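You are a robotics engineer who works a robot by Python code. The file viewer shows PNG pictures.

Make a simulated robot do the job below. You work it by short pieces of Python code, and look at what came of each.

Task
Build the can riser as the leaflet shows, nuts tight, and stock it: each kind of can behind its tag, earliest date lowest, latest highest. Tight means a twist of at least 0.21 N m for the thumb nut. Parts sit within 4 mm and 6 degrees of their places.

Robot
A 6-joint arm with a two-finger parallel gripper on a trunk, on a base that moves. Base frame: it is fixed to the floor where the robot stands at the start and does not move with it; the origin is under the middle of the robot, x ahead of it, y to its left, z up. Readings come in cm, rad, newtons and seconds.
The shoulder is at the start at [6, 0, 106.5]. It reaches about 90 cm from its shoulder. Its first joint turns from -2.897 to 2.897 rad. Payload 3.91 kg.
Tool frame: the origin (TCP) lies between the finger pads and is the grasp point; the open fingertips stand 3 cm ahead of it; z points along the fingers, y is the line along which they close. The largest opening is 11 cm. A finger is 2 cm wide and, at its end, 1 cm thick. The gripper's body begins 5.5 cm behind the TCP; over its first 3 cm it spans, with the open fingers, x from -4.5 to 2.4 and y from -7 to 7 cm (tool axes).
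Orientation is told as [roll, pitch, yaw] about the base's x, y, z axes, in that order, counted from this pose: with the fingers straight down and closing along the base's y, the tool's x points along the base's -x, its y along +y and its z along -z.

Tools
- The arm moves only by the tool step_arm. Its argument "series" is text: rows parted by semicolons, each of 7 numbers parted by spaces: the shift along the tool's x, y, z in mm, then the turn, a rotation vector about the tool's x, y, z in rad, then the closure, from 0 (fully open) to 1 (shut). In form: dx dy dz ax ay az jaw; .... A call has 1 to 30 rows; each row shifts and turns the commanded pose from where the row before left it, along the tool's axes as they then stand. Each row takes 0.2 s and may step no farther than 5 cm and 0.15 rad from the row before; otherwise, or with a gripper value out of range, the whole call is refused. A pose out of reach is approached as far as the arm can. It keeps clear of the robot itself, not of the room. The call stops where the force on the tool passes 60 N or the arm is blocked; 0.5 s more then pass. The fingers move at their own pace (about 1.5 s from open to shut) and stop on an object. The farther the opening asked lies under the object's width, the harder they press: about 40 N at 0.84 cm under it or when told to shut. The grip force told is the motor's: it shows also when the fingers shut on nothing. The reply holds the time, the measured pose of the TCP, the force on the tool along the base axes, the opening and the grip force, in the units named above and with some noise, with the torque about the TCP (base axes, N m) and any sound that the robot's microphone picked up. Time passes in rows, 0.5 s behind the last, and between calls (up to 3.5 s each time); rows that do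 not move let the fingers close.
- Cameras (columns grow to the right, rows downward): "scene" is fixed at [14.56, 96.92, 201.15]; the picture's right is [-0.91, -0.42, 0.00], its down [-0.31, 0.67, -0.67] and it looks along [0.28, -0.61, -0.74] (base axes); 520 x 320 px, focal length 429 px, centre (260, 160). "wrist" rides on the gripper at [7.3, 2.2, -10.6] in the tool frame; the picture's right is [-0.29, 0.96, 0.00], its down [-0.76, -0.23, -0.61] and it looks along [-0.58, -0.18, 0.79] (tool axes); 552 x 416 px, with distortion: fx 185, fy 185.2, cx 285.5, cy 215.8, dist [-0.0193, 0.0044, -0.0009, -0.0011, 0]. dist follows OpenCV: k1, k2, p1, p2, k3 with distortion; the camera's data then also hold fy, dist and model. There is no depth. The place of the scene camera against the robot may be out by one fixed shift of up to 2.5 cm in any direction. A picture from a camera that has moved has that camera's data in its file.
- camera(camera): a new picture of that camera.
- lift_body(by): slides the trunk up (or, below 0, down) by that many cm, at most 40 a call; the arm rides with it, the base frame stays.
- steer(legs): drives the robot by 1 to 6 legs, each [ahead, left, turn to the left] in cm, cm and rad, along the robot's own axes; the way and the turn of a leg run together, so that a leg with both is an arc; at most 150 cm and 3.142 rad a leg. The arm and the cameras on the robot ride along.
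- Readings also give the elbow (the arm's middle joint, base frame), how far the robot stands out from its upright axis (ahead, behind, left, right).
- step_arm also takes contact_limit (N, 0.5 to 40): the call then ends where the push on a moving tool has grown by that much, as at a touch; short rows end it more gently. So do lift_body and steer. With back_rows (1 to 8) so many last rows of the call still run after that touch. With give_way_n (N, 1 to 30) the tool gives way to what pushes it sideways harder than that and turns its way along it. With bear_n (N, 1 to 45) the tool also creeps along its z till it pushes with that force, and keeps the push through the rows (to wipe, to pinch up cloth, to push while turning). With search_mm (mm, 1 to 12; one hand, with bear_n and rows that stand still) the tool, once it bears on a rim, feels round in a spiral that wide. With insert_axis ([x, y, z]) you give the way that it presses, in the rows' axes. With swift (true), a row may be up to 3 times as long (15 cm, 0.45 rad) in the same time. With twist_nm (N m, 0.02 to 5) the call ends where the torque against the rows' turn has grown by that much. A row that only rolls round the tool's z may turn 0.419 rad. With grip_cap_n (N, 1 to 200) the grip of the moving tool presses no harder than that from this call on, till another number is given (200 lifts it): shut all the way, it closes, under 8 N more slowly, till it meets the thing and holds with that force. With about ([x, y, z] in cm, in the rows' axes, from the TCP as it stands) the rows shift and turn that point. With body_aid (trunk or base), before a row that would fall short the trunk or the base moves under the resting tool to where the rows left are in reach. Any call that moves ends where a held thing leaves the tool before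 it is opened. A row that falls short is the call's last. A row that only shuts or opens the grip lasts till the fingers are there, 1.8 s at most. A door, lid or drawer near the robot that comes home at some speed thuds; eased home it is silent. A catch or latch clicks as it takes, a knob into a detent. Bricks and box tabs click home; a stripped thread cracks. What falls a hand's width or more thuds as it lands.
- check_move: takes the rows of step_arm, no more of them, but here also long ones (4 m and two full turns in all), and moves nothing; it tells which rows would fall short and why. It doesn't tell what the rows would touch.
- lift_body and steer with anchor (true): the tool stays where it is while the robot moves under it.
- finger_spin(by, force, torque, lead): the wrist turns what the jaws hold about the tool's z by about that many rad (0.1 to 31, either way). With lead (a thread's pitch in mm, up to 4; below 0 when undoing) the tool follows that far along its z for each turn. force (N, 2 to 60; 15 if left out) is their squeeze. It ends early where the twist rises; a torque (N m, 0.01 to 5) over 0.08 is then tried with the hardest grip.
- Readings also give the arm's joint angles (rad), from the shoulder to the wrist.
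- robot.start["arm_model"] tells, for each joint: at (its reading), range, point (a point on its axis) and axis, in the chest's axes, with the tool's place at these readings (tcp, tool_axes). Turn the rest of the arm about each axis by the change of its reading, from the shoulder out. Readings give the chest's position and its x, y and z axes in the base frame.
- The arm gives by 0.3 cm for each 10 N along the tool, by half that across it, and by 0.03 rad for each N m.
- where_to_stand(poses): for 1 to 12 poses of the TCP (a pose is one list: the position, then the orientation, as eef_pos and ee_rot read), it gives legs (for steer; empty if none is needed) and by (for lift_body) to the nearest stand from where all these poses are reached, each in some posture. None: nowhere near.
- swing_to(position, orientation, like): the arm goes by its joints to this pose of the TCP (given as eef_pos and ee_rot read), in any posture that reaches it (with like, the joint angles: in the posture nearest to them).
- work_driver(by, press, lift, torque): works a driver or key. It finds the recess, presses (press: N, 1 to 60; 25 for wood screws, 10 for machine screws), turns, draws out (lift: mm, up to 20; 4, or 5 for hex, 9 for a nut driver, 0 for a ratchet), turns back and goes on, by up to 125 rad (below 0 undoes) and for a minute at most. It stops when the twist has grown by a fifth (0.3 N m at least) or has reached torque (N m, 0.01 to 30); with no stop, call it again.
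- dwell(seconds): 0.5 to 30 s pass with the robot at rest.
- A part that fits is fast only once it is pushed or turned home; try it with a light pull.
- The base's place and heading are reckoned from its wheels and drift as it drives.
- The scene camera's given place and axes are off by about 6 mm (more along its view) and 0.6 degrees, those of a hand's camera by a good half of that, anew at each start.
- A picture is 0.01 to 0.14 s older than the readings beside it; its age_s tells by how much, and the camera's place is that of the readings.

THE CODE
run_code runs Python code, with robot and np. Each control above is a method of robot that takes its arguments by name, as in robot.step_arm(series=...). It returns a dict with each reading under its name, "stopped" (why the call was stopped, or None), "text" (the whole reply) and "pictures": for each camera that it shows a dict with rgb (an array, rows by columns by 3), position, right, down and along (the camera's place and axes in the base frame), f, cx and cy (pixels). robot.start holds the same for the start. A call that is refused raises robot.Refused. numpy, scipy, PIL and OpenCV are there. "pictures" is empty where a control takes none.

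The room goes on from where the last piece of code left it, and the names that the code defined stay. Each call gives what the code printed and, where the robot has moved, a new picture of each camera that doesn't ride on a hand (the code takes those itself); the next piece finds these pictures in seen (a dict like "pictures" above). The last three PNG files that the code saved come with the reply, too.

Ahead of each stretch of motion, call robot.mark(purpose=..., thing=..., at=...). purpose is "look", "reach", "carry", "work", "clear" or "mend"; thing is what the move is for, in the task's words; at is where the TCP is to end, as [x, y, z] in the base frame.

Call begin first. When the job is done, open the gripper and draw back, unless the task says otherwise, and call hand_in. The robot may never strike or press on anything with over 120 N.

Request:
begin()

```text
The code runs in /workdir/runs/start0.
time: 0.0
eef_pos: [24.67, -23.24, 118.57]
ee_rot: [0.0, 0.001, 0.0]
ft_force: [-0.8, 0.6, -0.1]
ft_torque: [-0.01, -0.05, 0.02]
grip_width: 11.02
grasp_force: 0.0
joint angles: [0.892, -0.019, 0.0, 1.611, 0.0, 1.55, -0.892]
elbow: [3.62, 2.86, 142.84]
trunk travel left (down, up): [-50.5, 8.5]
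robot x, y, heading: [0.11, -0.05, -0.003]
stands out: [30.2, 29.6, 29.6, 30.2]
chest position: [0.03, 0.06, 106.45]
chest axes: [[1.0, 0.0, 0.0], [0.0, 1.0, -0.0001], [0.0, 0.0001, 1.0]]
at 0 s; pictures: scene
```

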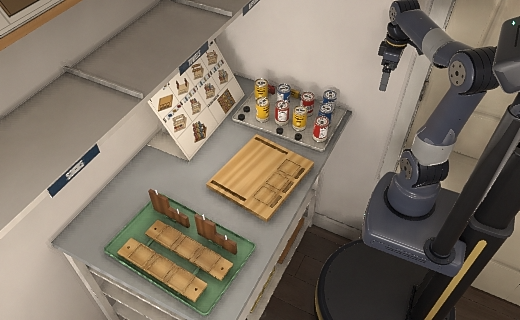

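```python
from PIL import Image
import cv2, json
print(robot.start.keys())
for k,v in robot.start.items():
    if k!='pictures': print(k, v)
s=robot.start['pictures']['scene']
print({k:v for k,v in s.items() if k!='rgb'})
Image.fromarray(s['rgb']).resize((1560,960),Image.LANCZOS).save('s0.png')
r=robot.camera(camera='wrist')
w=r['pictures']['wrist']
print({k:v for k,v in w.items() if k!='rgb'})
Image.fromarray(w['rgb']).resize((1104,832),Image.LANCZOS).save('w0.png')
```

```text
dict_keys(['stopped', 'text', 'time', 'eef_pos', 'ee_rot', 'ft_force', 'ft_torque', 'grip_width', 'grasp_force', 'joint angles', 'elbow', 'trunk travel left (down, up)', 'robot x, y, heading', 'stands out', 'chest position', 'chest axes', 'pictures', 'arm_model'])
stopped None
text time: 0.0
eef_pos: [24.67, -23.24, 118.57]
ee_rot: [0.0, 0.001, 0.0]
ft_force: [-0.8, 0.6, -0.1]
ft_torque: [-0.01, -0.05, 0.02]
grip_width: 11.02
grasp_force: 0.0
joint angles: [0.892, -0.019, 0.0, 1.611, 0.0, 1.55, -0.892]
elbow: [3.62, 2.86, 142.84]
trunk travel left (down, up): [-50.5, 8.5]
robot x, y, heading: [0.11, -0.05, -0.003]
stands out: [30.2, 29.6, 29.6, 30.2]
chest position: [0.03, 0.06, 106.45]
chest axes: [[1.0, 0.0, 0.0], [0.0, 1.0, -0.0001], [0.0, 0.0001, 1.0]]
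time 0.0
eef_pos [24.67, -23.24, 118.57]
ee_rot [0.0, 0.001, 0.0]
ft_force [-0.8, 0.6, -0.1]
ft_torque [-0.01, -0.05, 0.02]
grip_width 11.02
grasp_force 0.0
joint angles [0.892, -0.019, 0.0, 1.611, 0.0, 1.55, -0.892]
elbow [3.62, 2.86, 142.84]
trunk travel left (down, up) [-50.5, 8.5]
robot x, y, heading [0.11, -0.05, -0.003]
stands out [30.2, 29.6, 29.6, 30.2]
chest position [0.03, 0.06, 106.45]
chest axes [[1.0, 0.0, 0.0], [0.0, 1.0, -0.0001], [0.0, 0.0001, 1.0]]
arm_model {'at': [0.89134, -0.01972, 0.0, 1.61094, 0.00052, 1.55003, -0.89186], 'range': [[-2.86234, 2.86234], [-1.46608, 2.05949], [0.0, 0.0], [0.03491, 2.6529], [-2.86234, 2.86234], [-2.00713, 2.00713], [-3.00197, 3.00197]], 'point': [[6.0, -0.01, -16.55], [6.0, -0.02, 0.02], [5.87, 0.15, 10.93], [3.67, 2.87, 36.35], [10.39, -5.45, 33.13], [24.74, -23.22, 32.66], [24.74, -23.22, 25.66]], 'axis': [[0.0, 0.0001, -1.0], [0.778, 0.6283, 0.0001], [0.0, 0.0, 0.0], [0.778, 0.6283, 0.0001], [0.6282, -0.7778, -0.0207], [0.778, 0.6283, 0.0005], [0.0005, 0.0002, -1.0]], 'slides': [False, False, False, False, False, False, False], 'tcp': [24.75, -23.21, 12.16], 'tool_axes': [[-1.0, -0.0005, -0.0005], [-0.0005, 1.0, 0.0002], [0.0005, 0.0002, -1.0]]}
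{'position': array([ 14.56,  96.92, 201.15]), 'right': array([-0.9062, -0.4228,  0.    ]), 'down': array([-0.3123,  0.6693, -0.6741]), 'along': array([ 0.285 , -0.6109, -0.7386]), 'f': 429.4, 'cx': 260.0, 'cy': 160.0, 'age_s': 0.035}
{'position': array([ 17.42, -20.91, 129.19]), 'right': array([2.890e-01, 9.573e-01, 1.000e-04]), 'down': array([ 0.7592, -0.2293,  0.609 ]), 'along': array([ 0.583 , -0.176 , -0.7931]), 'f': 185.0, 'cx': 285.5, 'cy': 215.8, 'fy': 185.2, 'dist': array([-0.0193,  0.0044, -0.0009, -0.0011,  0.    ]), 'model': 'radial', 'age_s': 0.037}
at 0 s; pictures: s0.png, w0.png
```

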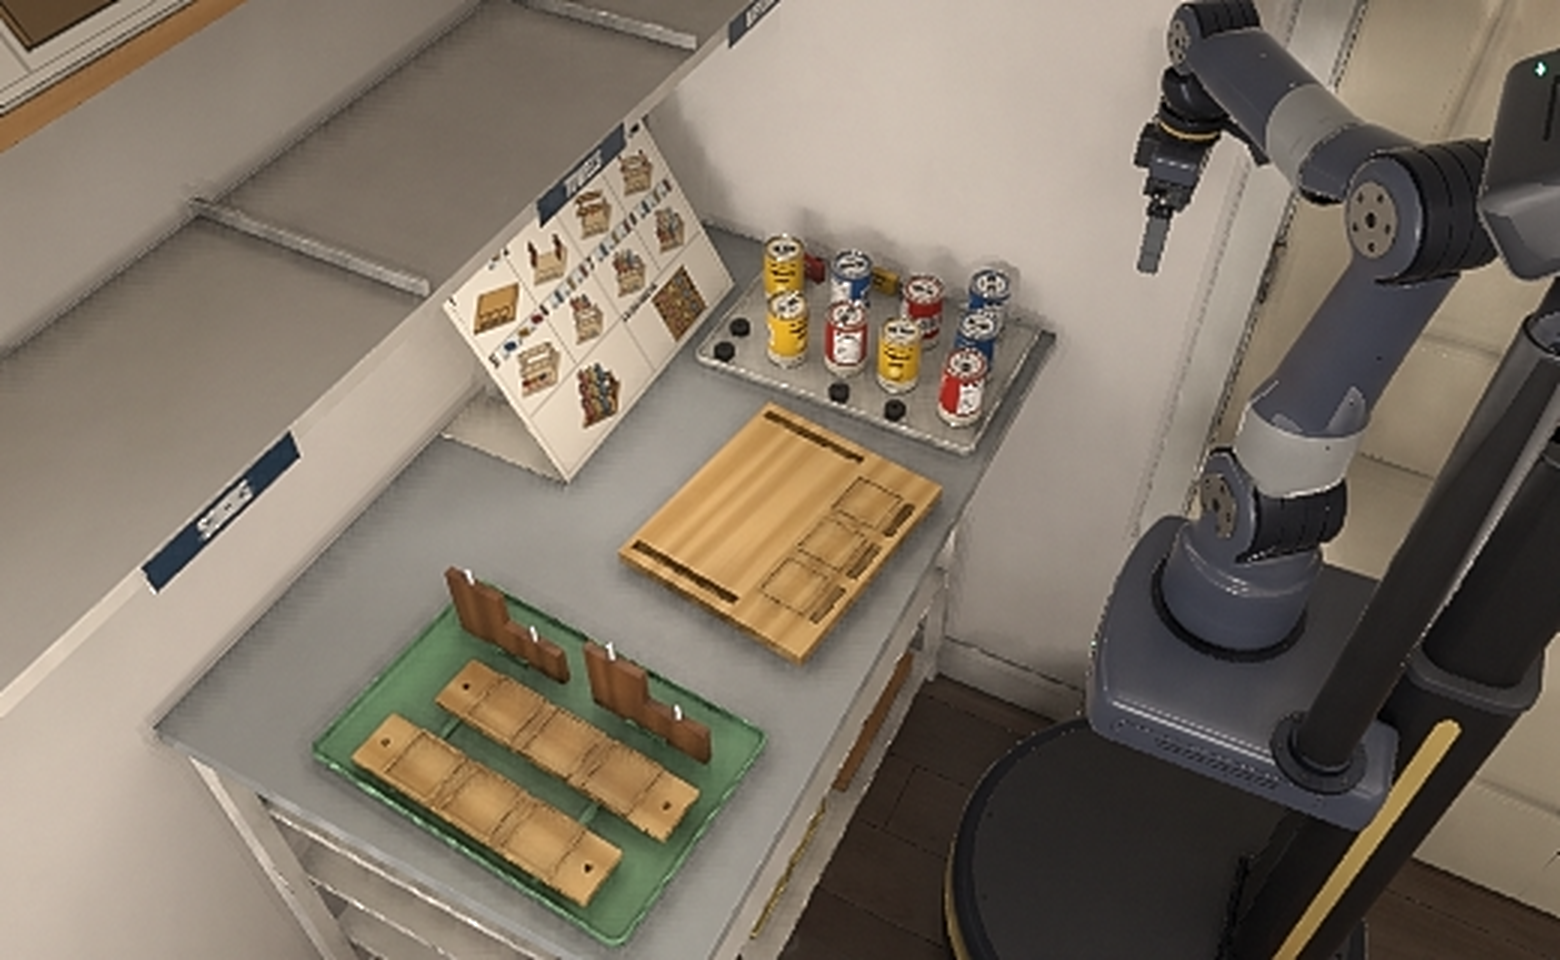

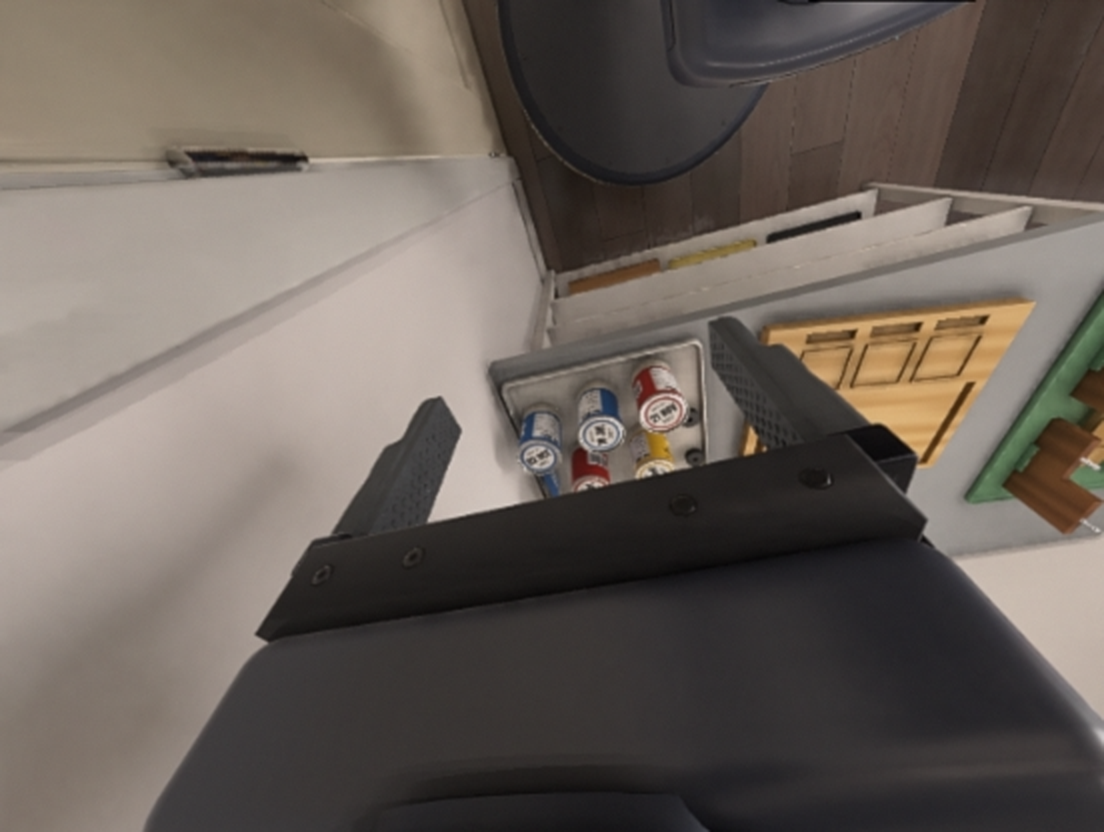

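```python
from scipy.spatial.transform import Rotation as Rot
def grab(cam,n=1):
    ims=[]
    for i in range(n):
        r=robot.camera(camera=cam); p=r['pictures'][cam]; ims.append(p['rgb'].astype(float))
    p=dict(p); p['rgb']=np.clip(np.mean(ims,0),0,255).astype(np.uint8); p['rgbf']=np.mean(ims,0)
    p['read']={k:v for k,v in r.items() if k not in('pictures','text')}
    return p
def crop(p,x0,y0,x1,y1,k,name,rot=0):
    im=Image.fromarray(p['rgb']).crop((x0,y0,x1,y1)).resize(((x1-x0)*k,(y1-y0)*k),Image.BICUBIC)
    if rot: im=im.rotate(rot,expand=True)
    im.save(name)
def KD(p):
    K=np.array([[p['f'],0,p['cx']],[0,p.get('fy',p['f']),p['cy']],[0,0,1.]])
    return K, np.array(p.get('dist',np.zeros(5)),float)
def ray(p,u,v):
    K,D=KD(p)
    xy=cv2.undistortPoints(np.array([[[u,v]]],float),K,D)[0,0]
    d=xy[0]*p['right']+xy[1]*p['down']+p['along']
    return d/np.linalg.norm(d)
def hit(p,u,v,z):
    d=ray(p,u,v); return p['position']+d*(z-p['position'][2])/d[2]
def proj(p,P):
    P=np.atleast_2d(np.array(P,float))-p['position']
    C=np.stack([P@p['right'],P@p['down'],P@p['along']],1)
    K,D=KD(p)
    return cv2.projectPoints(C,np.zeros(3),np.zeros(3),K,D)[0][:,0]
def tri(obs):
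    A=np.zeros((3,3));b=np.zeros(3)
    for p,u,v in obs:
        d=ray(p,u,v);M=np.eye(3)-np.outer(d,d);A+=M;b+=M@p['position']
    X=np.linalg.solve(A,b)
    return X,[np.round(proj(p,X)[0]-[u,v],1) for p,u,v in obs]
S0=grab('scene',12); W0=grab('wrist',6)
print(S0['read']['time'])
crop(S0,140,30,255,170,9,'a.png')
crop(S0,225,65,360,160,10,'b.png')
crop(S0,95,125,325,320,6,'c.png')
```

```text
Traceback (most recent call last):
  File "code2", line 36, in <module>
    print(S0['read']['time'])
          ~~~~~~~~~~^^^^^^^^
KeyError: 'time'
at 0 s; pictures: none, as the robot has not moved
```

```python
print(S0['read'])
crop(S0,140,30,255,170,9,'a.png')
crop(S0,225,65,360,160,10,'b.png')
crop(S0,95,125,325,320,6,'c.png')
```

```text
{'stopped': None, 'taken': ''}
at 0 s; pictures: a.png, b.png, c.png
```

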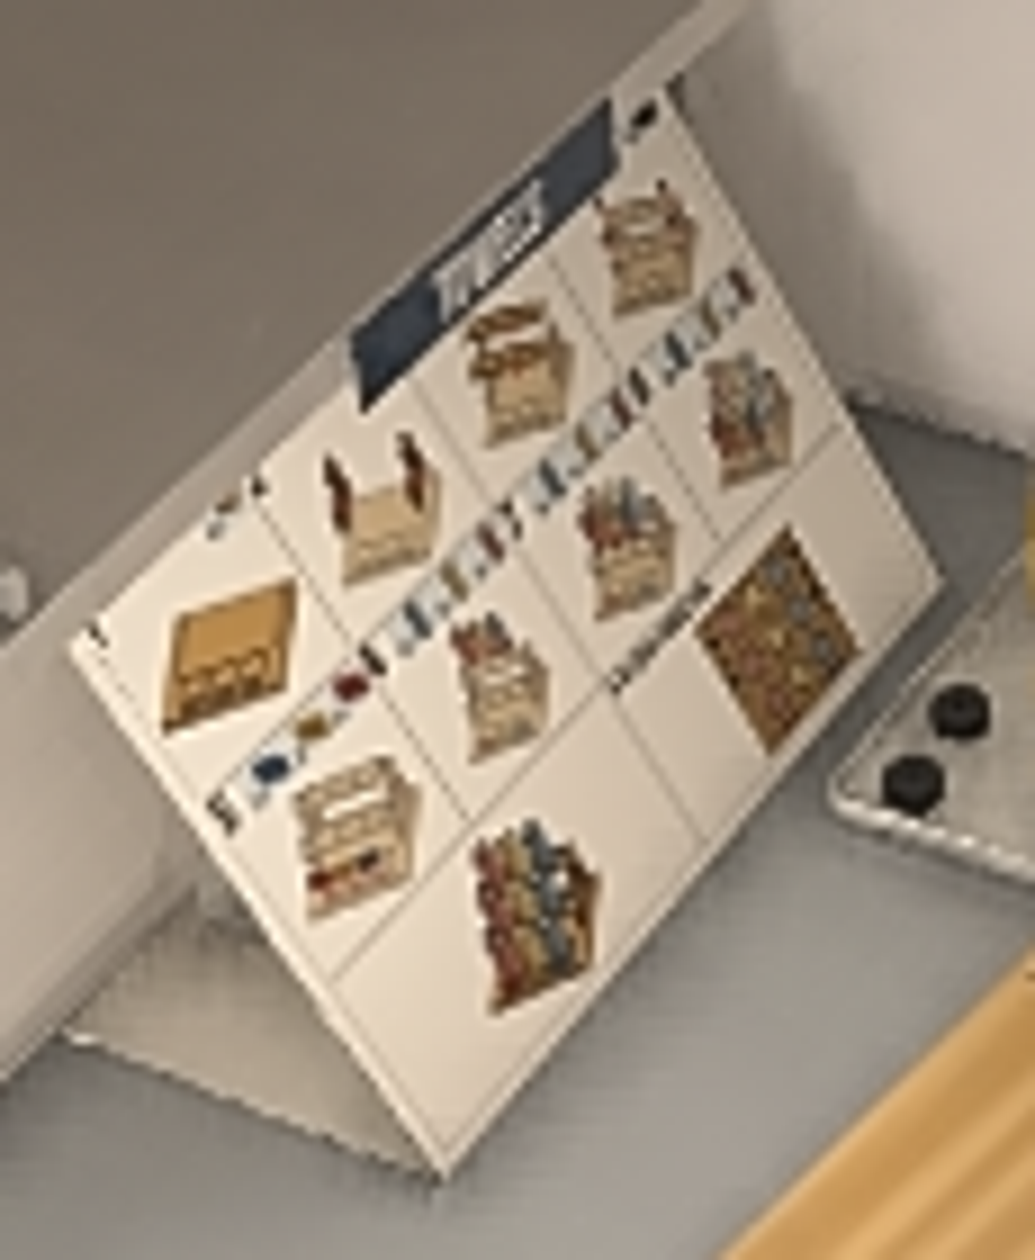

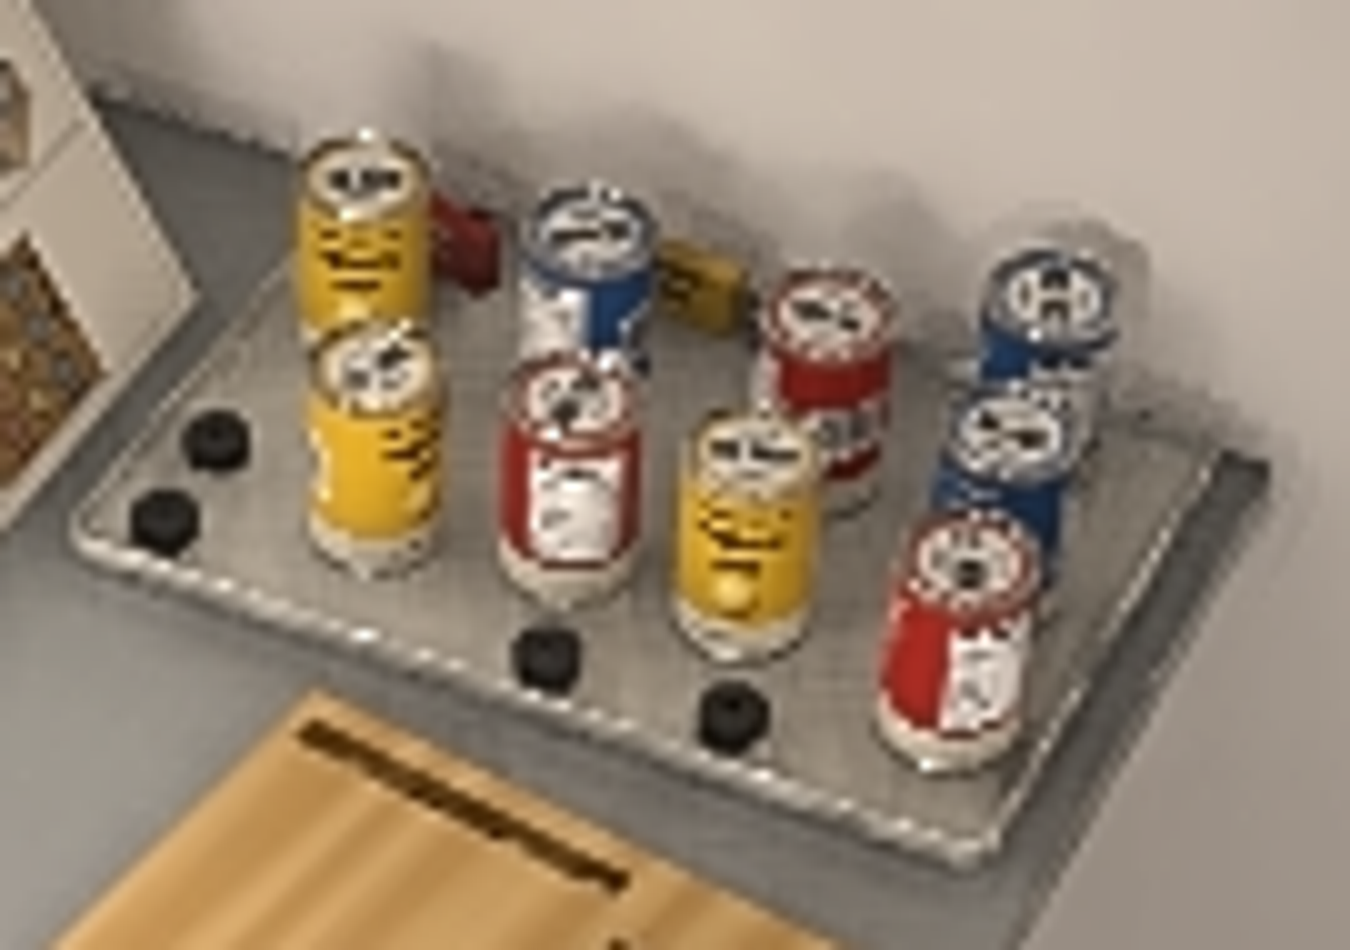

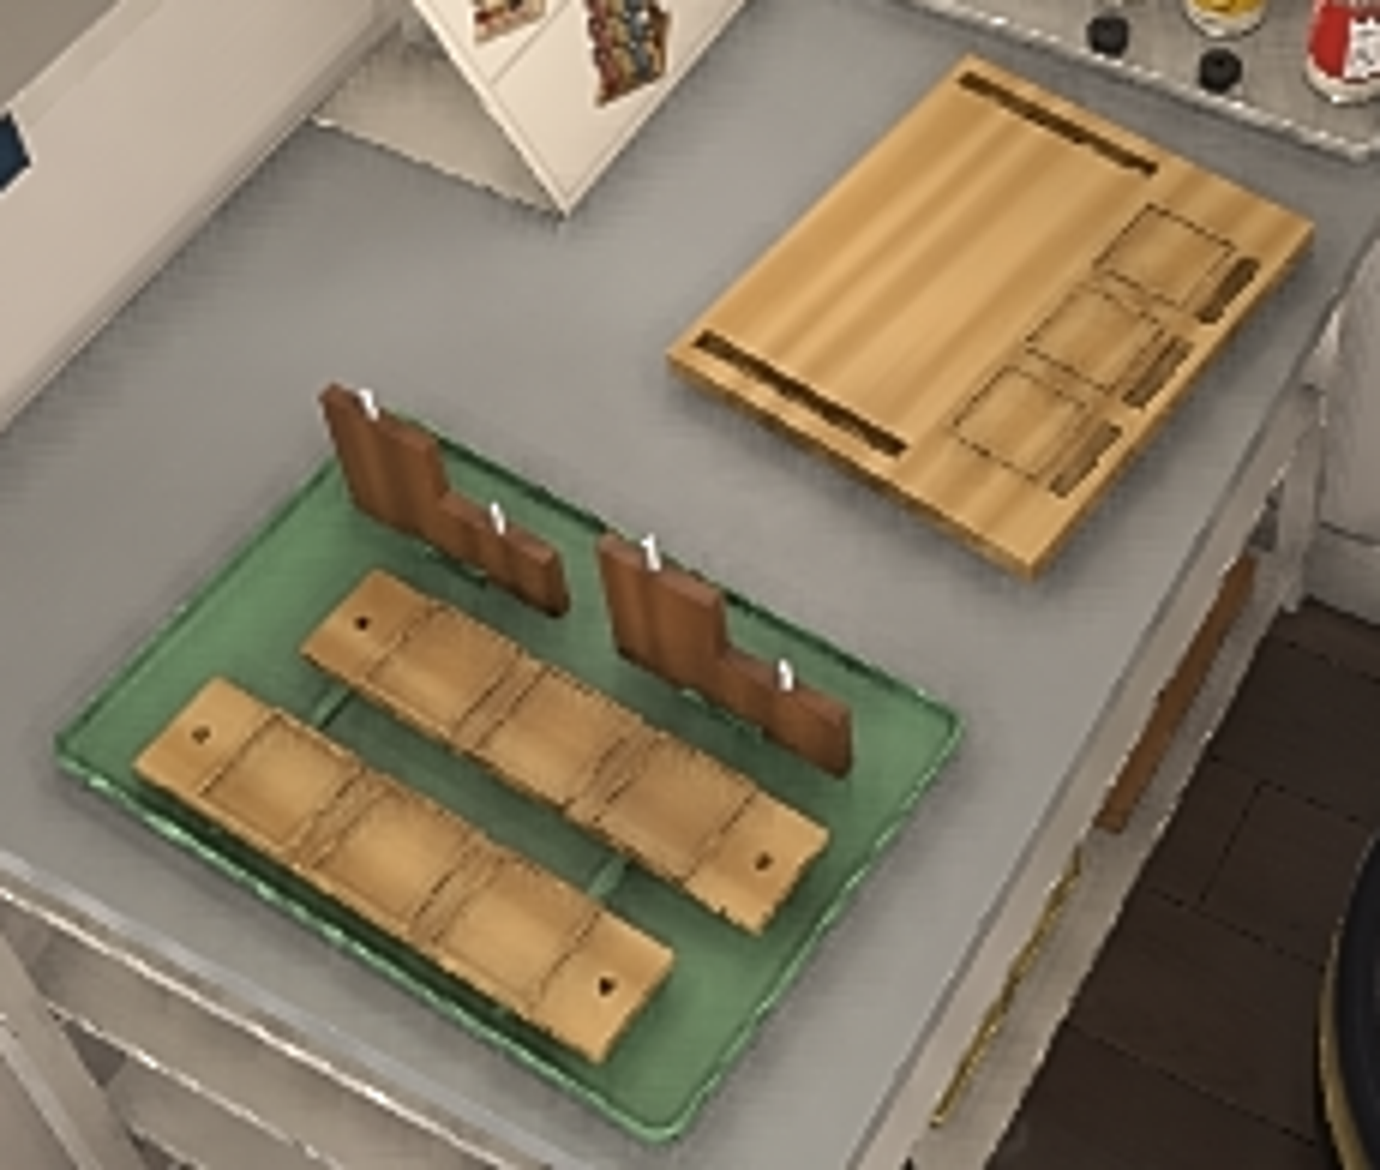

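```python
def cp(x0,y0,k): return lambda X,Y:(x0+X/k-0.5,y0+Y/k-0.5)
c=cp(95,125,6); b=cp(225,65,10)
crop(W0,340,130,552,290,6,'a.png')
crop(W0,235,155,375,260,9,'b.png')
w=cp(0,0,2)
print(tri([(S0,*c(1030,565)),(W0,*w(1033,303))]))
print(tri([(S0,*c(1312,222)),(W0,*w(765,328))]))
print(tri([(S0,*b(975,560)),(W0,*w(662,411))]))
print(tri([(S0,*b(1050,295)),(W0,*w(539,456))]))
print(tri([(S0,*b(1265,462)),(W0,*w(491,362))]))
```

```text
(array([45.6042373 , 25.33247491, 87.82461219]), [array([0.6, 0.5]), array([-0.3,  1.1])])
(array([40.34985181, -4.05115139, 87.61724031]), [array([1.1, 1. ]), array([-0.2,  2.3])])
(array([ 43.01815052, -18.05875021,  94.84650668]), [array([0.5, 0.7]), array([-0.1,  1.3])])
(array([ 45.47981437, -33.73154395,  94.73594726]), [array([0.4, 0.9]), array([-0.3,  1.4])])
(array([ 36.06365451, -37.40564412,  86.30340431]), [array([1.6, 1.6]), array([0.2, 3.6])])
at 0 s; pictures: a.png, b.png
```

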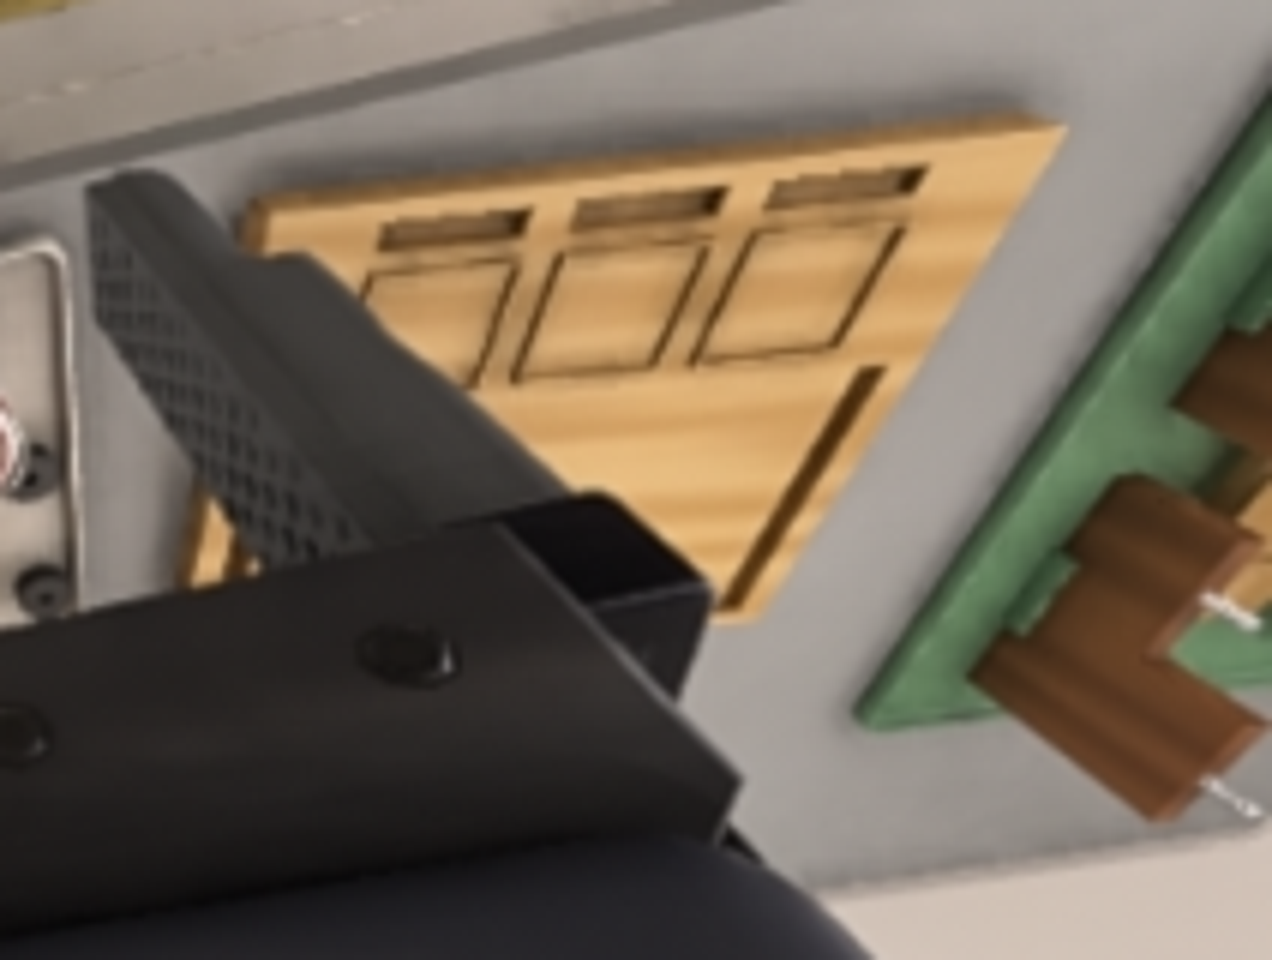

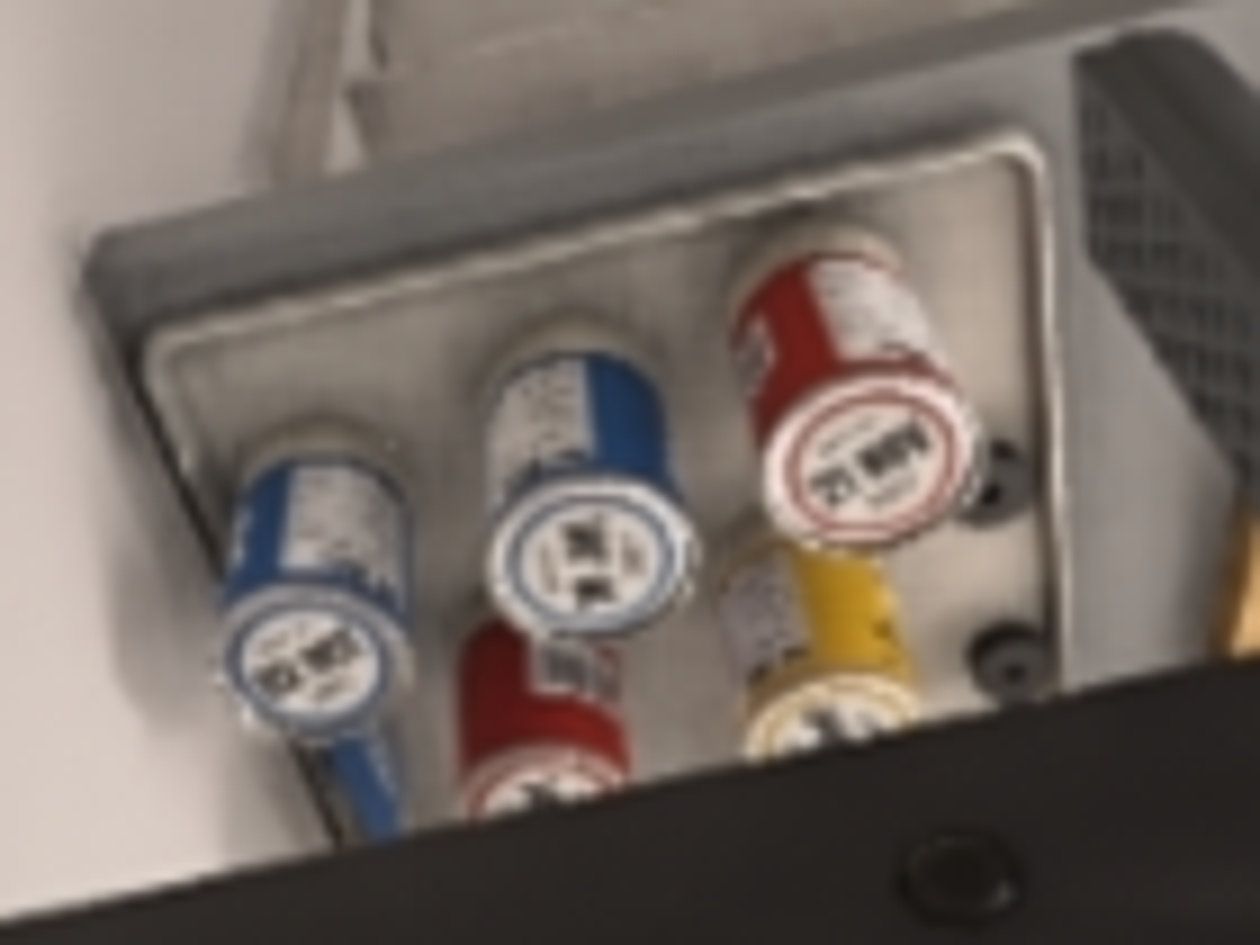

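```python
from PIL import ImageDraw
def ortho(p,z,x0,x1,y0,y1,k,name=None,grid=5):
    # image: up = +x, left = +y
    xs=x1-(np.arange(int((x1-x0)*k))+.5)/k; ys=y1-(np.arange(int((y1-y0)*k))+.5)/k
    X,Y=np.meshgrid(xs,ys,indexing='ij')
    P=np.stack([X.ravel(),Y.ravel(),np.full(X.size,z)],1)
    Pc=P-p['position'];C=np.stack([Pc@p['right'],Pc@p['down'],Pc@p['along']],1)
    K,D=KD(p); zz=np.maximum(C[:,2],1e-3); a=C[:,0]/zz; bb=C[:,1]/zz; r2=a*a+bb*bb
    rad=1+D[0]*r2+D[1]*r2*r2+D[4]*r2**3
    u=(a*rad+2*D[2]*a*bb+D[3]*(r2+2*a*a))*K[0,0]+K[0,2]; v=(bb*rad+D[2]*(r2+2*bb*bb)+2*D[3]*a*bb)*K[1,1]+K[1,2]
    bad=(C[:,2]<1e-2)|(r2>5); u[bad]=-10; v[bad]=-10
    im=cv2.remap(p['rgb'],u.reshape(X.shape).astype(np.float32),v.reshape(X.shape).astype(np.float32),cv2.INTER_CUBIC)
    I=Image.fromarray(im)
    if grid:
        d=ImageDraw.Draw(I,'RGBA')
        for x in np.arange(np.ceil(x0/grid)*grid,x1,grid):
            d.line([(0,(x1-x)*k),(I.width,(x1-x)*k)],fill=(0,255,255,70)); d.text((2,(x1-x)*k),'%g'%x,fill=(255,255,0))
        for y in np.arange(np.ceil(y0/grid)*grid,y1,grid):
            d.line([((y1-y)*k,0),((y1-y)*k,I.height)],fill=(0,255,255,70)); d.text(((y1-y)*k+2,2),'%g'%y,fill=(255,255,0))
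    if name: I.save(name)
    return I
ortho(S0,86,25,110,-50,80,11,'a.png')
```

```text
at 0 s; pictures: a.png
```

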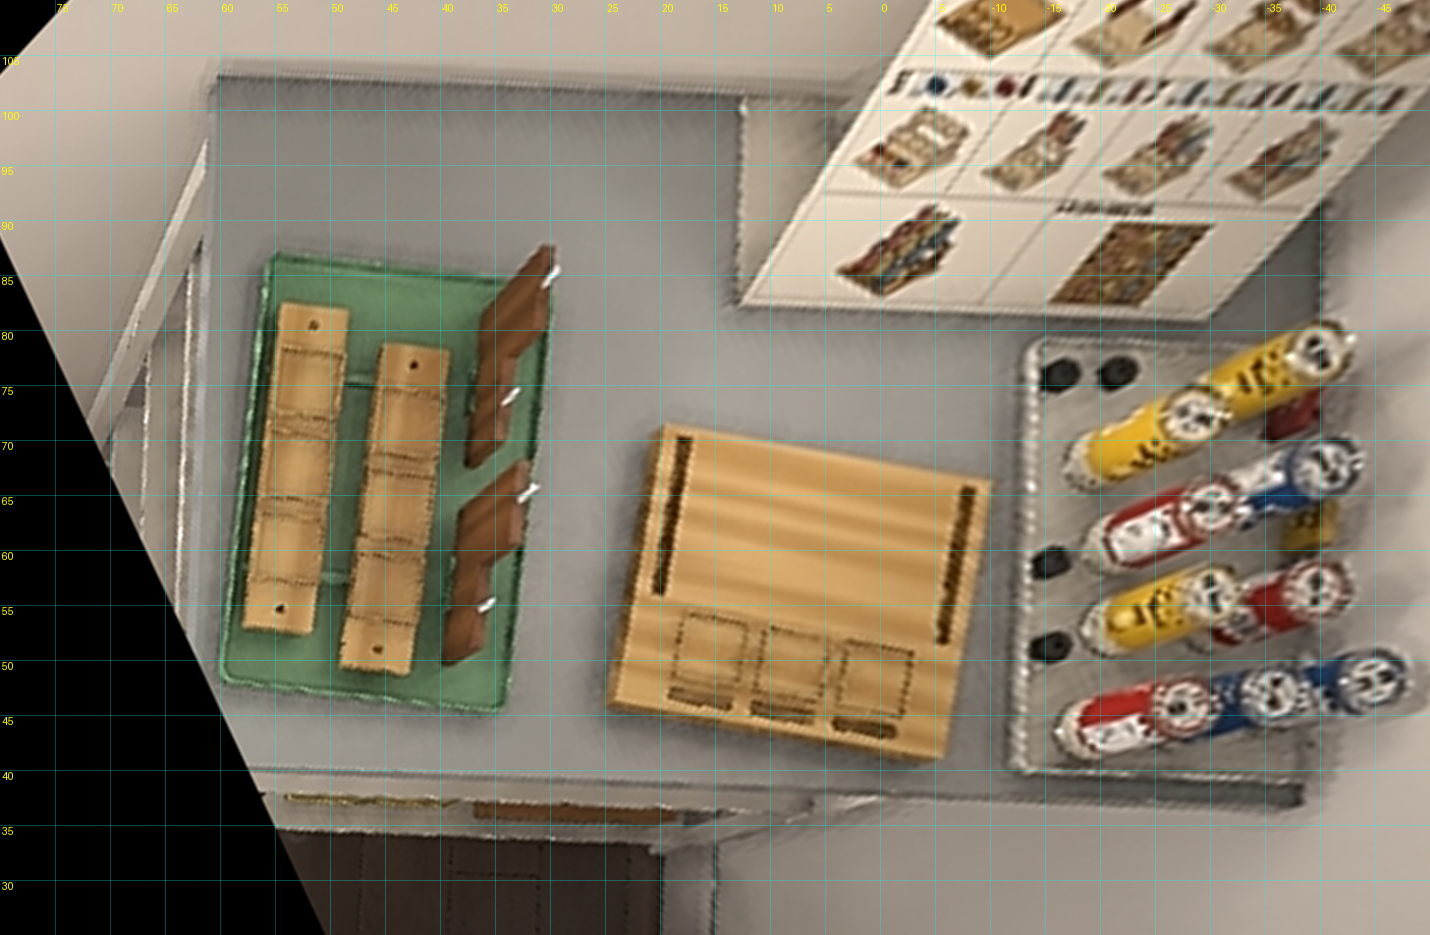

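```python
s3=cp(0,0,3)
# back wall plane through table back edge
A=hit(S0,*s3(155,725),86); B=hit(S0,*s3(440,437),86); print(A,B)
n=np.cross(B-A,[0,0,1]); n/=np.linalg.norm(n)
def hitplane(p,u,v,P0,n):
    d=ray(p,u,v); return p['position']+d*((P0-p['position'])@n)/(d@n)
for uv in [(0,358),(200,213),(490,0)]:
    print('shelf back',hitplane(S0,*s3(*uv),A,n))
zs=hitplane(S0,*s3(200,213),A,n)[2]
for uv in [(0,695),(145,565),(540,200),(730,25)]:
    print('shelf front',hit(S0,*s3(*uv),zs))
a=cp(140,30,9)
L0=hit(S0,*a(443,1178),86); L1=hit(S0,*a(945,578),86); print(L0,L1,np.linalg.norm(L1-L0))
e=(L1-L0)/np.linalg.norm(L1-L0)
T0=hitplane(S0,*a(70,645),L0,e); print(T0,np.linalg.norm(T0-L0))
print(robot.where_to_stand(poses=[[58,37,92,0,0,0],[76,36,92,0,0,0],[67,52,87,0,0,0],[58,-5,100,0,0,0],[64,8,100,0,0,-1.57]])['text'])
print(robot.where_to_stand(poses=[[76,-21,87,0,0,0],[72,-34,92,0,0,0],[43,-18,92,0,0,0],[66,20,105,0,0,0]])['text'])
```

```text
[103.20570191  59.85440647  86.        ] [100.84769013  12.89948009  86.        ]
shelf back [102.91915122  54.14834235 132.27982691]
shelf back [101.83658942  32.59136378 132.38960132]
shelf back [ 99.67544337 -10.4433889  132.88865178]
shelf front [ 77.87619852  77.23145338 132.38960132]
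shelf front [ 77.18668774  65.39960737 132.38960132]
shelf front [ 75.39376989  18.08909853 132.38960132]
shelf front [ 73.98839586 -17.44846945 132.38960132]
[82.34375892 12.78448855 86.        ] [ 80.96116032 -29.91492405  86.        ] 42.72179087927073
[ 95.41156963  12.36135541 108.78364082] 26.268631622488222
legs: [[15.0, 22.5, 0.0]]
by: 0.0
legs: [[15.0, 0.0, 0.0]]
by: 0.0
at 0 s; pictures: scene
```

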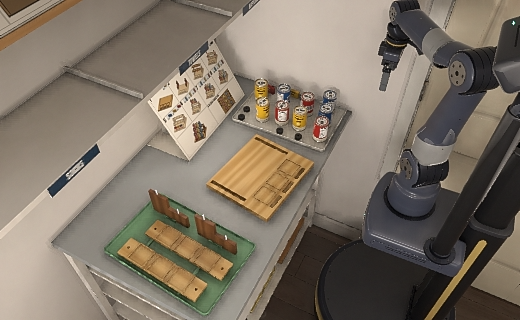

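```python
for uv in [(552,272),(872,185),(515,165),(620,185),(765,88)]:
    print(uv,hit(W0,*w(*uv),0).round(1),hit(W0,*w(*uv),15).round(1))
for uv in [(930,680),(1085,720),(945,650)]:
    print(uv,hit(S0,*s3(*uv),0).round(1))
R0=np.diag([-1.,1,-1])
def RM(r,p,y): return Rot.from_euler('xyz',[r,p,y]).as_matrix()@R0
def eul(R): return Rot.from_matrix(R@R0.T).as_euler('xyz')
AM=robot.start['arm_model']
JI=[0,1,3,4,5,6]
def fk(q):
    # q: 7 readings -> tcp, R, joint points in chest axes
    T=np.eye(4); pts=[]
    for i in range(7):
        ax=np.array(AM['axis'][i],float); p=np.array(AM['point'][i],float)
        pts.append((T@np.r_[p,1])[:3])
        if i==2: continue
        Rm=Rot.from_rotvec(ax/np.linalg.norm(ax)*(q[i]-AM['at'][i])).as_matrix()
        M=np.eye(4);M[:3,:3]=Rm;M[:3,3]=p-Rm@p;T=T@M
    return (T@np.r_[AM['tcp'],1])[:3],T[:3,:3]@np.array(AM['tool_axes']).T,np.array(pts)
from scipy.optimize import least_squares
def ik(P,R,chest,q0=None):
    q0=np.array(AM['at'] if q0 is None else q0,float)
    lo=np.array([AM['range'][i][0] for i in JI]);hi=np.array([AM['range'][i][1] for i in JI])
    def f(x):
        q=np.zeros(7);q[JI]=x;p,Rr,_=fk(q)
        return np.r_[p+chest-P,30*Rot.from_matrix(Rr@R.T).as_rotvec()]
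    s=least_squares(f,np.clip(q0[JI],lo+1e-3,hi-1e-3),bounds=(lo,hi))
    q=np.zeros(7);q[JI]=s.x
    return q.round(2),round(float(np.linalg.norm(s.fun)),2),(fk(q)[2][[3,5]]+chest).round(0).tolist()
for P in [(58,37,92),(76,36,92),(67,52,87),(76,-21,87),(72,-34,92),(43,-18,92),(66,20,105),(44,0,92)]:
    print(P,[ik(np.array(P),RM(0,0,0),np.array([5,y,106.5]))[:2] for y in (0,20)])
```

```text
(552, 272) [ 46.4 -36.5   0. ] [ 43.1 -34.7  15. ]
(872, 185) [50.2 61.6  0. ] [46.4 52.  15. ]
(515, 165) [ 16.  -37.3   0. ] [ 16.1 -35.4  15. ]
(620, 185) [29.2 -9.8  0. ] [ 27.9 -11.   15. ]
(765, 88) [19.3 31.   0. ] [19.1 24.9 15. ]
(930, 680) [ 46.2 -36.    0. ]
(1085, 720) [ 17.7 -39.7   0. ]
(945, 650) [ 46.  -43.5  -0. ]
(58, 37, 92) [(array([-0.67,  1.03,  0.  ,  0.92, -0.  ,  1.19,  0.67]), 0.0), (array([-0.35,  0.8 ,  0.  ,  1.37, -0.  ,  0.97,  0.35]), 0.0)]
(76, 36, 92) [(array([-0.51,  1.47,  0.  ,  0.03, -0.  ,  1.56,  0.51]), 3.84), (array([-0.24,  1.28,  0.  ,  0.42, -0.  ,  1.44,  0.24]), 0.0)]
(67, 52, 87) [(array([-0.75,  1.54,  0.  ,  0.03, -0.  ,  1.46,  0.75]), 5.4), (array([-0.52,  1.25,  0.  ,  0.64, -0.  ,  1.25,  0.52]), 0.0)]
(76, -21, 87) [(array([ 0.31,  1.41,  0.  ,  0.3 , -0.  ,  1.43, -0.31]), 0.0), (array([ 0.56,  1.54,  0.  ,  0.03, -0.  ,  1.46, -0.56]), 5.75)]
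(72, -34, 92) [(array([ 0.51,  1.47,  0.  ,  0.03, -0.  ,  1.64, -0.51]), 0.16), (array([ 0.72,  1.48,  0.  ,  0.03, -0.  ,  1.44, -0.72]), 9.74)]
(43, -18, 92) [(array([ 0.51,  0.54,  0.  ,  1.86, -0.  ,  0.74, -0.51]), 0.0), (array([ 0.87,  0.79,  0.  ,  1.39, -0.  ,  0.96, -0.87]), 0.0)]
(66, 20, 105) [(array([-0.35,  0.86,  0.  ,  0.84, -0.  ,  1.45,  0.35]), 0.0), (array([-0.  ,  0.75,  0.  ,  1.02, -0.  ,  1.37,  0.  ]), 0.0)]
(44, 0, 92) [(array([-0.  ,  0.47,  0.  ,  1.98, -0.  ,  0.69,  0.  ]), 0.0), (array([ 0.54,  0.58,  0.  ,  1.79, -0.  ,  0.77, -0.54]), 0.0)]
at 0 s; pictures: none, as the robot has not moved
```

```python
ST={'pose':np.r_[robot.start['eef_pos'],robot.start['ee_rot']].astype(float),'jaw':0.0,'last':robot.start}
def upd(r,quiet=False):
    ST['last']=r
    ST['meas']=np.r_[r['eef_pos'],r['ee_rot']].astype(float)
    if not quiet:
        print('t',r['time'],'pos',r['eef_pos'],'rot',r['ee_rot'],'F',r['ft_force'],'T',r['ft_torque'],'w',r['grip_width'],'gf',r['grasp_force'],'stop',r['stopped'])
        known=('time','eef_pos','ee_rot','ft_force','ft_torque','grip_width','grasp_force','joint angles','elbow','trunk travel','robot x','stands out','chest')
        for l in r['text'].split('\n'):
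            if not l.startswith(known) and l.strip(): print('   >',l)
    return r
def sync():
    m=ST['meas'].copy()
    m[5]+=2*np.pi*np.round((ST['pose'][5]-m[5])/(2*np.pi))
    ST['pose']=m
def jw(width): return float(np.clip(1-width/11.0,0,1))
def plan(wps,v=4.0,wv=0.12,sm=2.0,start=None):
    # wps: list of (x,y,z,roll,pitch,yaw,jaw[,v]); returns sampled poses per row
    cur=np.r_[ST['pose'],ST['jaw']] if start is None else np.array(start,float)
    ts=[0];Ps=[cur]
    for wp in wps:
        p=np.array(wp[:7],float); vv=wp[7] if len(wp)>7 else v
        ang=np.linalg.norm(Rot.from_matrix(RM(*p[3:6])@RM(*Ps[-1][3:6]).T).as_rotvec())
        ang=max(ang,np.linalg.norm(p[3:6]-Ps[-1][3:6]))
        ts.append(ts[-1]+max(np.linalg.norm(p[:3]-Ps[-1][:3])/vv,ang/wv,0.3));Ps.append(p)
    Ps=np.array(Ps);T=ts[-1]+sm;n=int(np.ceil(T))
    out=[]
    for i in range(1,n+1):
        t=T*i/n; tt=np.linspace(t-sm,t,21)
        out.append([np.interp(tt,ts,Ps[:,j]).mean() for j in range(7)])
    out=np.array(out);out[-1]=Ps[-1]
    return out
def rows(poses,start=None):
    s=ST['pose'] if start is None else start
    P=s[:3].copy();R=RM(*s[3:6]);L=[]
    for p in poses:
        R2=RM(*p[3:6]);d=R.T@(p[:3]-P)*10;a=Rot.from_matrix(R.T@R2).as_rotvec()
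        L.append('%.3f %.3f %.3f %.5f %.5f %.5f %.4f'%(*d,*a,p[6]));P=p[:3].copy();R=R2
    return L
def go(wps,v=4.0,wv=0.12,sm=2.0,hold=0,quiet=False,**kw):
    ps=plan(wps,v,wv,sm)
    if hold: ps=np.vstack([ps]+[ps[-1:]]*hold)
    L=rows(ps)
    for i in range(0,len(L),30):
        r=robot.step_arm(series='; '.join(L[i:i+30]),**kw)
        upd(r,quiet or (i+30<len(L) and not r['stopped']))
        j=min(i+30,len(L))-1
        ST['pose']=ps[j,:6].copy();ST['jaw']=ps[j,6]
        if r['stopped']: sync();break
    return r
def chk(wps,**k):
    ps=plan(wps,**k);L=rows(ps);print(len(L),robot.check_move(series='; '.join(L[:30]))['text'])
robot.mark(purpose='reach',thing='side panel (drive to the stand at the table)',at=[33.7,-3.2,118.6])
r=upd(robot.steer(legs=[[9,20,0]]));sync();print(r['text'])
W1=grab('wrist',4);crop(W1,0,0,552,416,2,'a.png')
chk([(71,-4,113,0,-0.82,0,0)])
```

```text
t 1.9 pos [34.03, -2.82, 118.55] rot [0.0, 0.001, 0.0] F [-0.6, -0.2, -0.5] T [-0.02, -0.02, -0.01] w 11.02 gf 0.1 stop None
time: 1.9
eef_pos: [34.03, -2.82, 118.55]
ee_rot: [0.0, 0.001, 0.0]
ft_force: [-0.6, -0.2, -0.5]
ft_torque: [-0.02, -0.02, -0.01]
grip_width: 11.02
grasp_force: 0.1
joint angles: [0.892, -0.019, 0.0, 1.611, 0.0, 1.55, -0.892]
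elbow: [12.71, 23.35, 142.56]
trunk travel left (down, up): [-50.5, 8.5]
robot x, y, heading: [9.08, 20.39, -0.001]
stands out: [30.2, 29.6, 29.6, 30.2]
chest position: [9.12, 20.52, 106.45]
chest axes: [[1.0, 0.0002, 0.0], [-0.0002, 1.0, -0.0002], [0.0, 0.0002, 1.0]]
12 every row is in reach
at 2 s; pictures: scene, a.png
```

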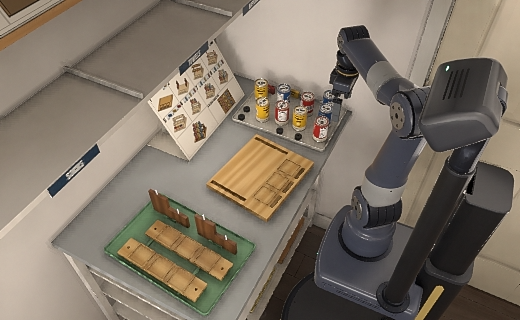

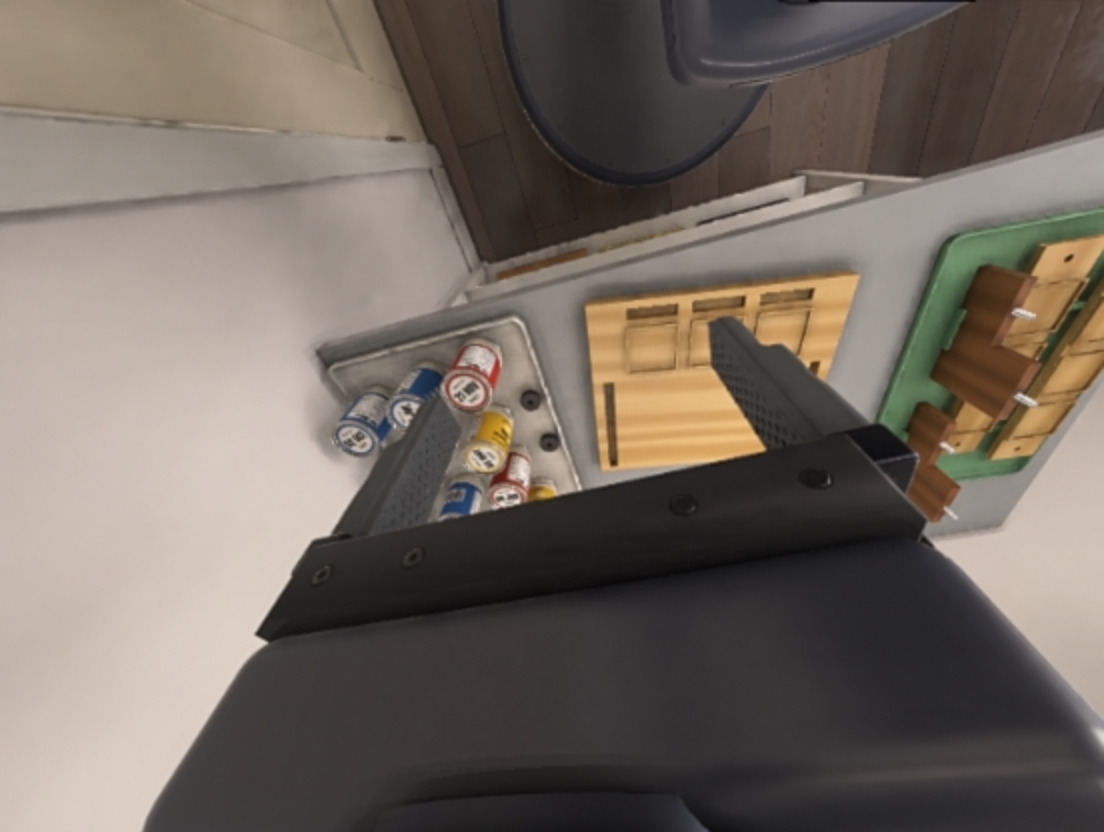

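```python
Rw=RM(*robot.start['ee_rot']); pw=robot.start['pictures']['wrist']
CAMp=Rw.T@(pw['position']-np.array(robot.start['eef_pos'])); CAMR=Rw.T@np.stack([pw['right'],pw['down'],pw['along']],1)
print(CAMp,CAMR)
def vcam(pose):
    R=RM(*pose[3:6]);p=dict(pw);p['position']=np.array(pose[:3])+R@CAMp;M=R@CAMR
    p['right'],p['down'],p['along']=M.T;return p
up=(T0-L0)/np.linalg.norm(T0-L0)
def leafgrid(pose):
    I=Image.fromarray(W1['rgb']);d=ImageDraw.Draw(I);p=vcam(pose)
    for h in (0,10,20,30): d.line([tuple(x) for x in proj(p,[L0+up*h+(L1-L0)*t for t in np.linspace(0,1,9)])],fill=(255,0,0))
    for t in np.linspace(0,1,5): d.line([tuple(x) for x in proj(p,[L0+up*h+(L1-L0)*t for h in (0,10,20,30)])],fill=(255,0,0))
    return I
cands=[(73,-6,113,0,-0.85,0),(76,-8,114,0,-0.95,0),(75,-4,114,0,-1.0,-0.1),(74,-8,117,0,-0.9,0)]
M=Image.new('RGB',(1104,832))
for i,cn in enumerate(cands): M.paste(leafgrid(cn),((i%2)*552,(i//2)*416))
M.save('a.png')
```

```text
[  7.26061637   2.33       -10.61274469] [[-2.88999756e-01 -7.58590621e-01 -5.83792808e-01]
 [ 9.57300000e-01 -2.29300000e-01 -1.76000000e-01]
 [-3.88999902e-04 -6.09758895e-01  7.92516604e-01]]
at 2 s; pictures: a.png
```

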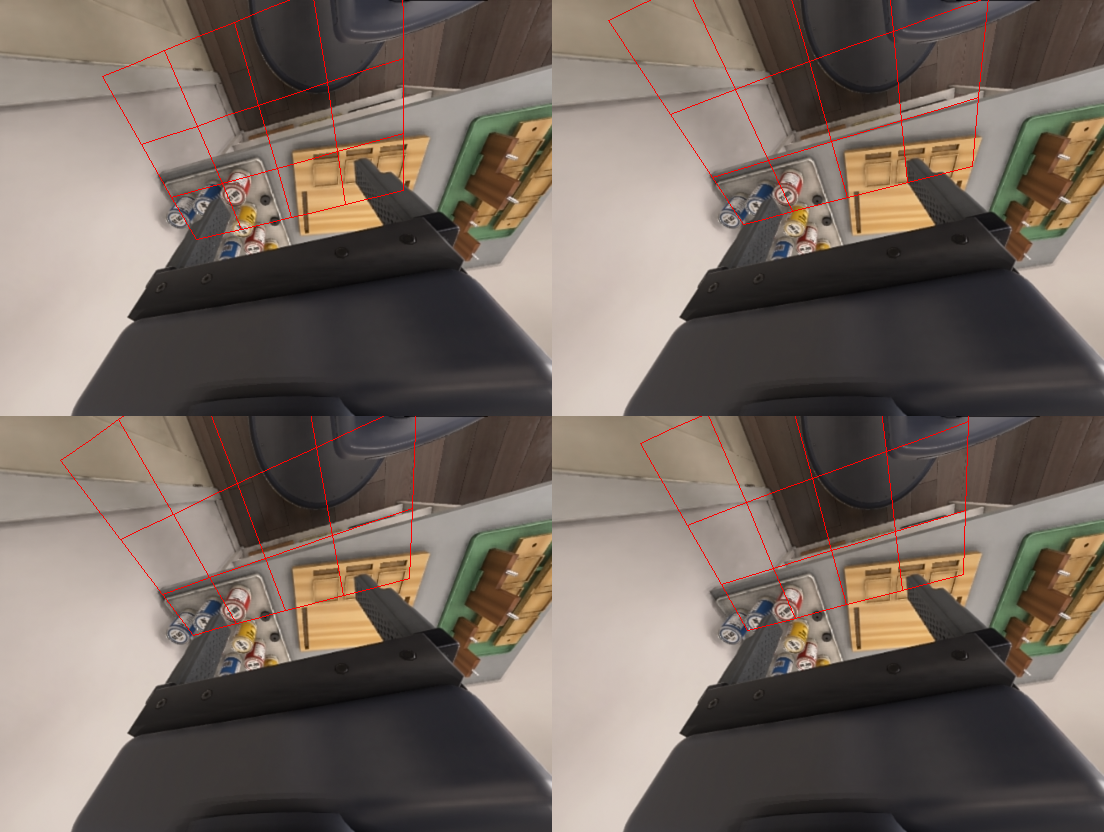

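```python
robot.mark(purpose='look',thing='leaflet',at=[75,-8,114])
go([(75,-8,114,0,-0.87,0,0)],v=4.5,wv=0.13)
W2=grab('wrist',12);crop(W2,0,0,552,416,2,'a.png',180)
def rectify(p,O,ex,ey,w_,h_,k,name):
    xs=(np.arange(int(w_*k))+.5)/k; ys=(np.arange(int(h_*k))+.5)/k
    X,Y=np.meshgrid(xs,ys)
    P=np.array(O)+X.reshape(-1,1)*np.array(ex)+Y.reshape(-1,1)*np.array(ey)
    uv=projf(p,P)
    im=cv2.remap(p['rgb'],uv[:,0].reshape(X.shape).astype(np.float32),uv[:,1].reshape(X.shape).astype(np.float32),cv2.INTER_LANCZOS4)
    I=Image.fromarray(im)
    if name: I.save(name)
    return I
def projf(p,P):
    Pc=np.atleast_2d(P)-p['position'];C=np.stack([Pc@p['right'],Pc@p['down'],Pc@p['along']],1)
    K,D=KD(p); zz=np.maximum(C[:,2],1e-3); a=C[:,0]/zz; bb=C[:,1]/zz; r2=a*a+bb*bb
    rad=1+D[0]*r2+D[1]*r2*r2+D[4]*r2**3
    u=(a*rad+2*D[2]*a*bb+D[3]*(r2+2*a*a))*K[0,0]+K[0,2]; v=(bb*rad+D[2]*(r2+2*bb*bb)+2*D[3]*a*bb)*K[1,1]+K[1,2]
    bad=(C[:,2]<1e-2)|(r2>5); u[bad]=-10; v[bad]=-10
    return np.stack([u,v],1)
rectify(W2,L0+up*33-e*3,e,-up,49,36,30,'b.png')
```

```text
t 5.4 pos [75.02, -7.94, 114.17] rot [0.001, -0.873, 0.002] F [1.0, 0.6, -0.4] T [-0.01, 0.03, -0.01] w 11.02 gf 0.0 stop None
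   > joints allow a turn about the tool's z of: [3.84, -1.92]
at 5 s; pictures: scene, a.png, b.png
```

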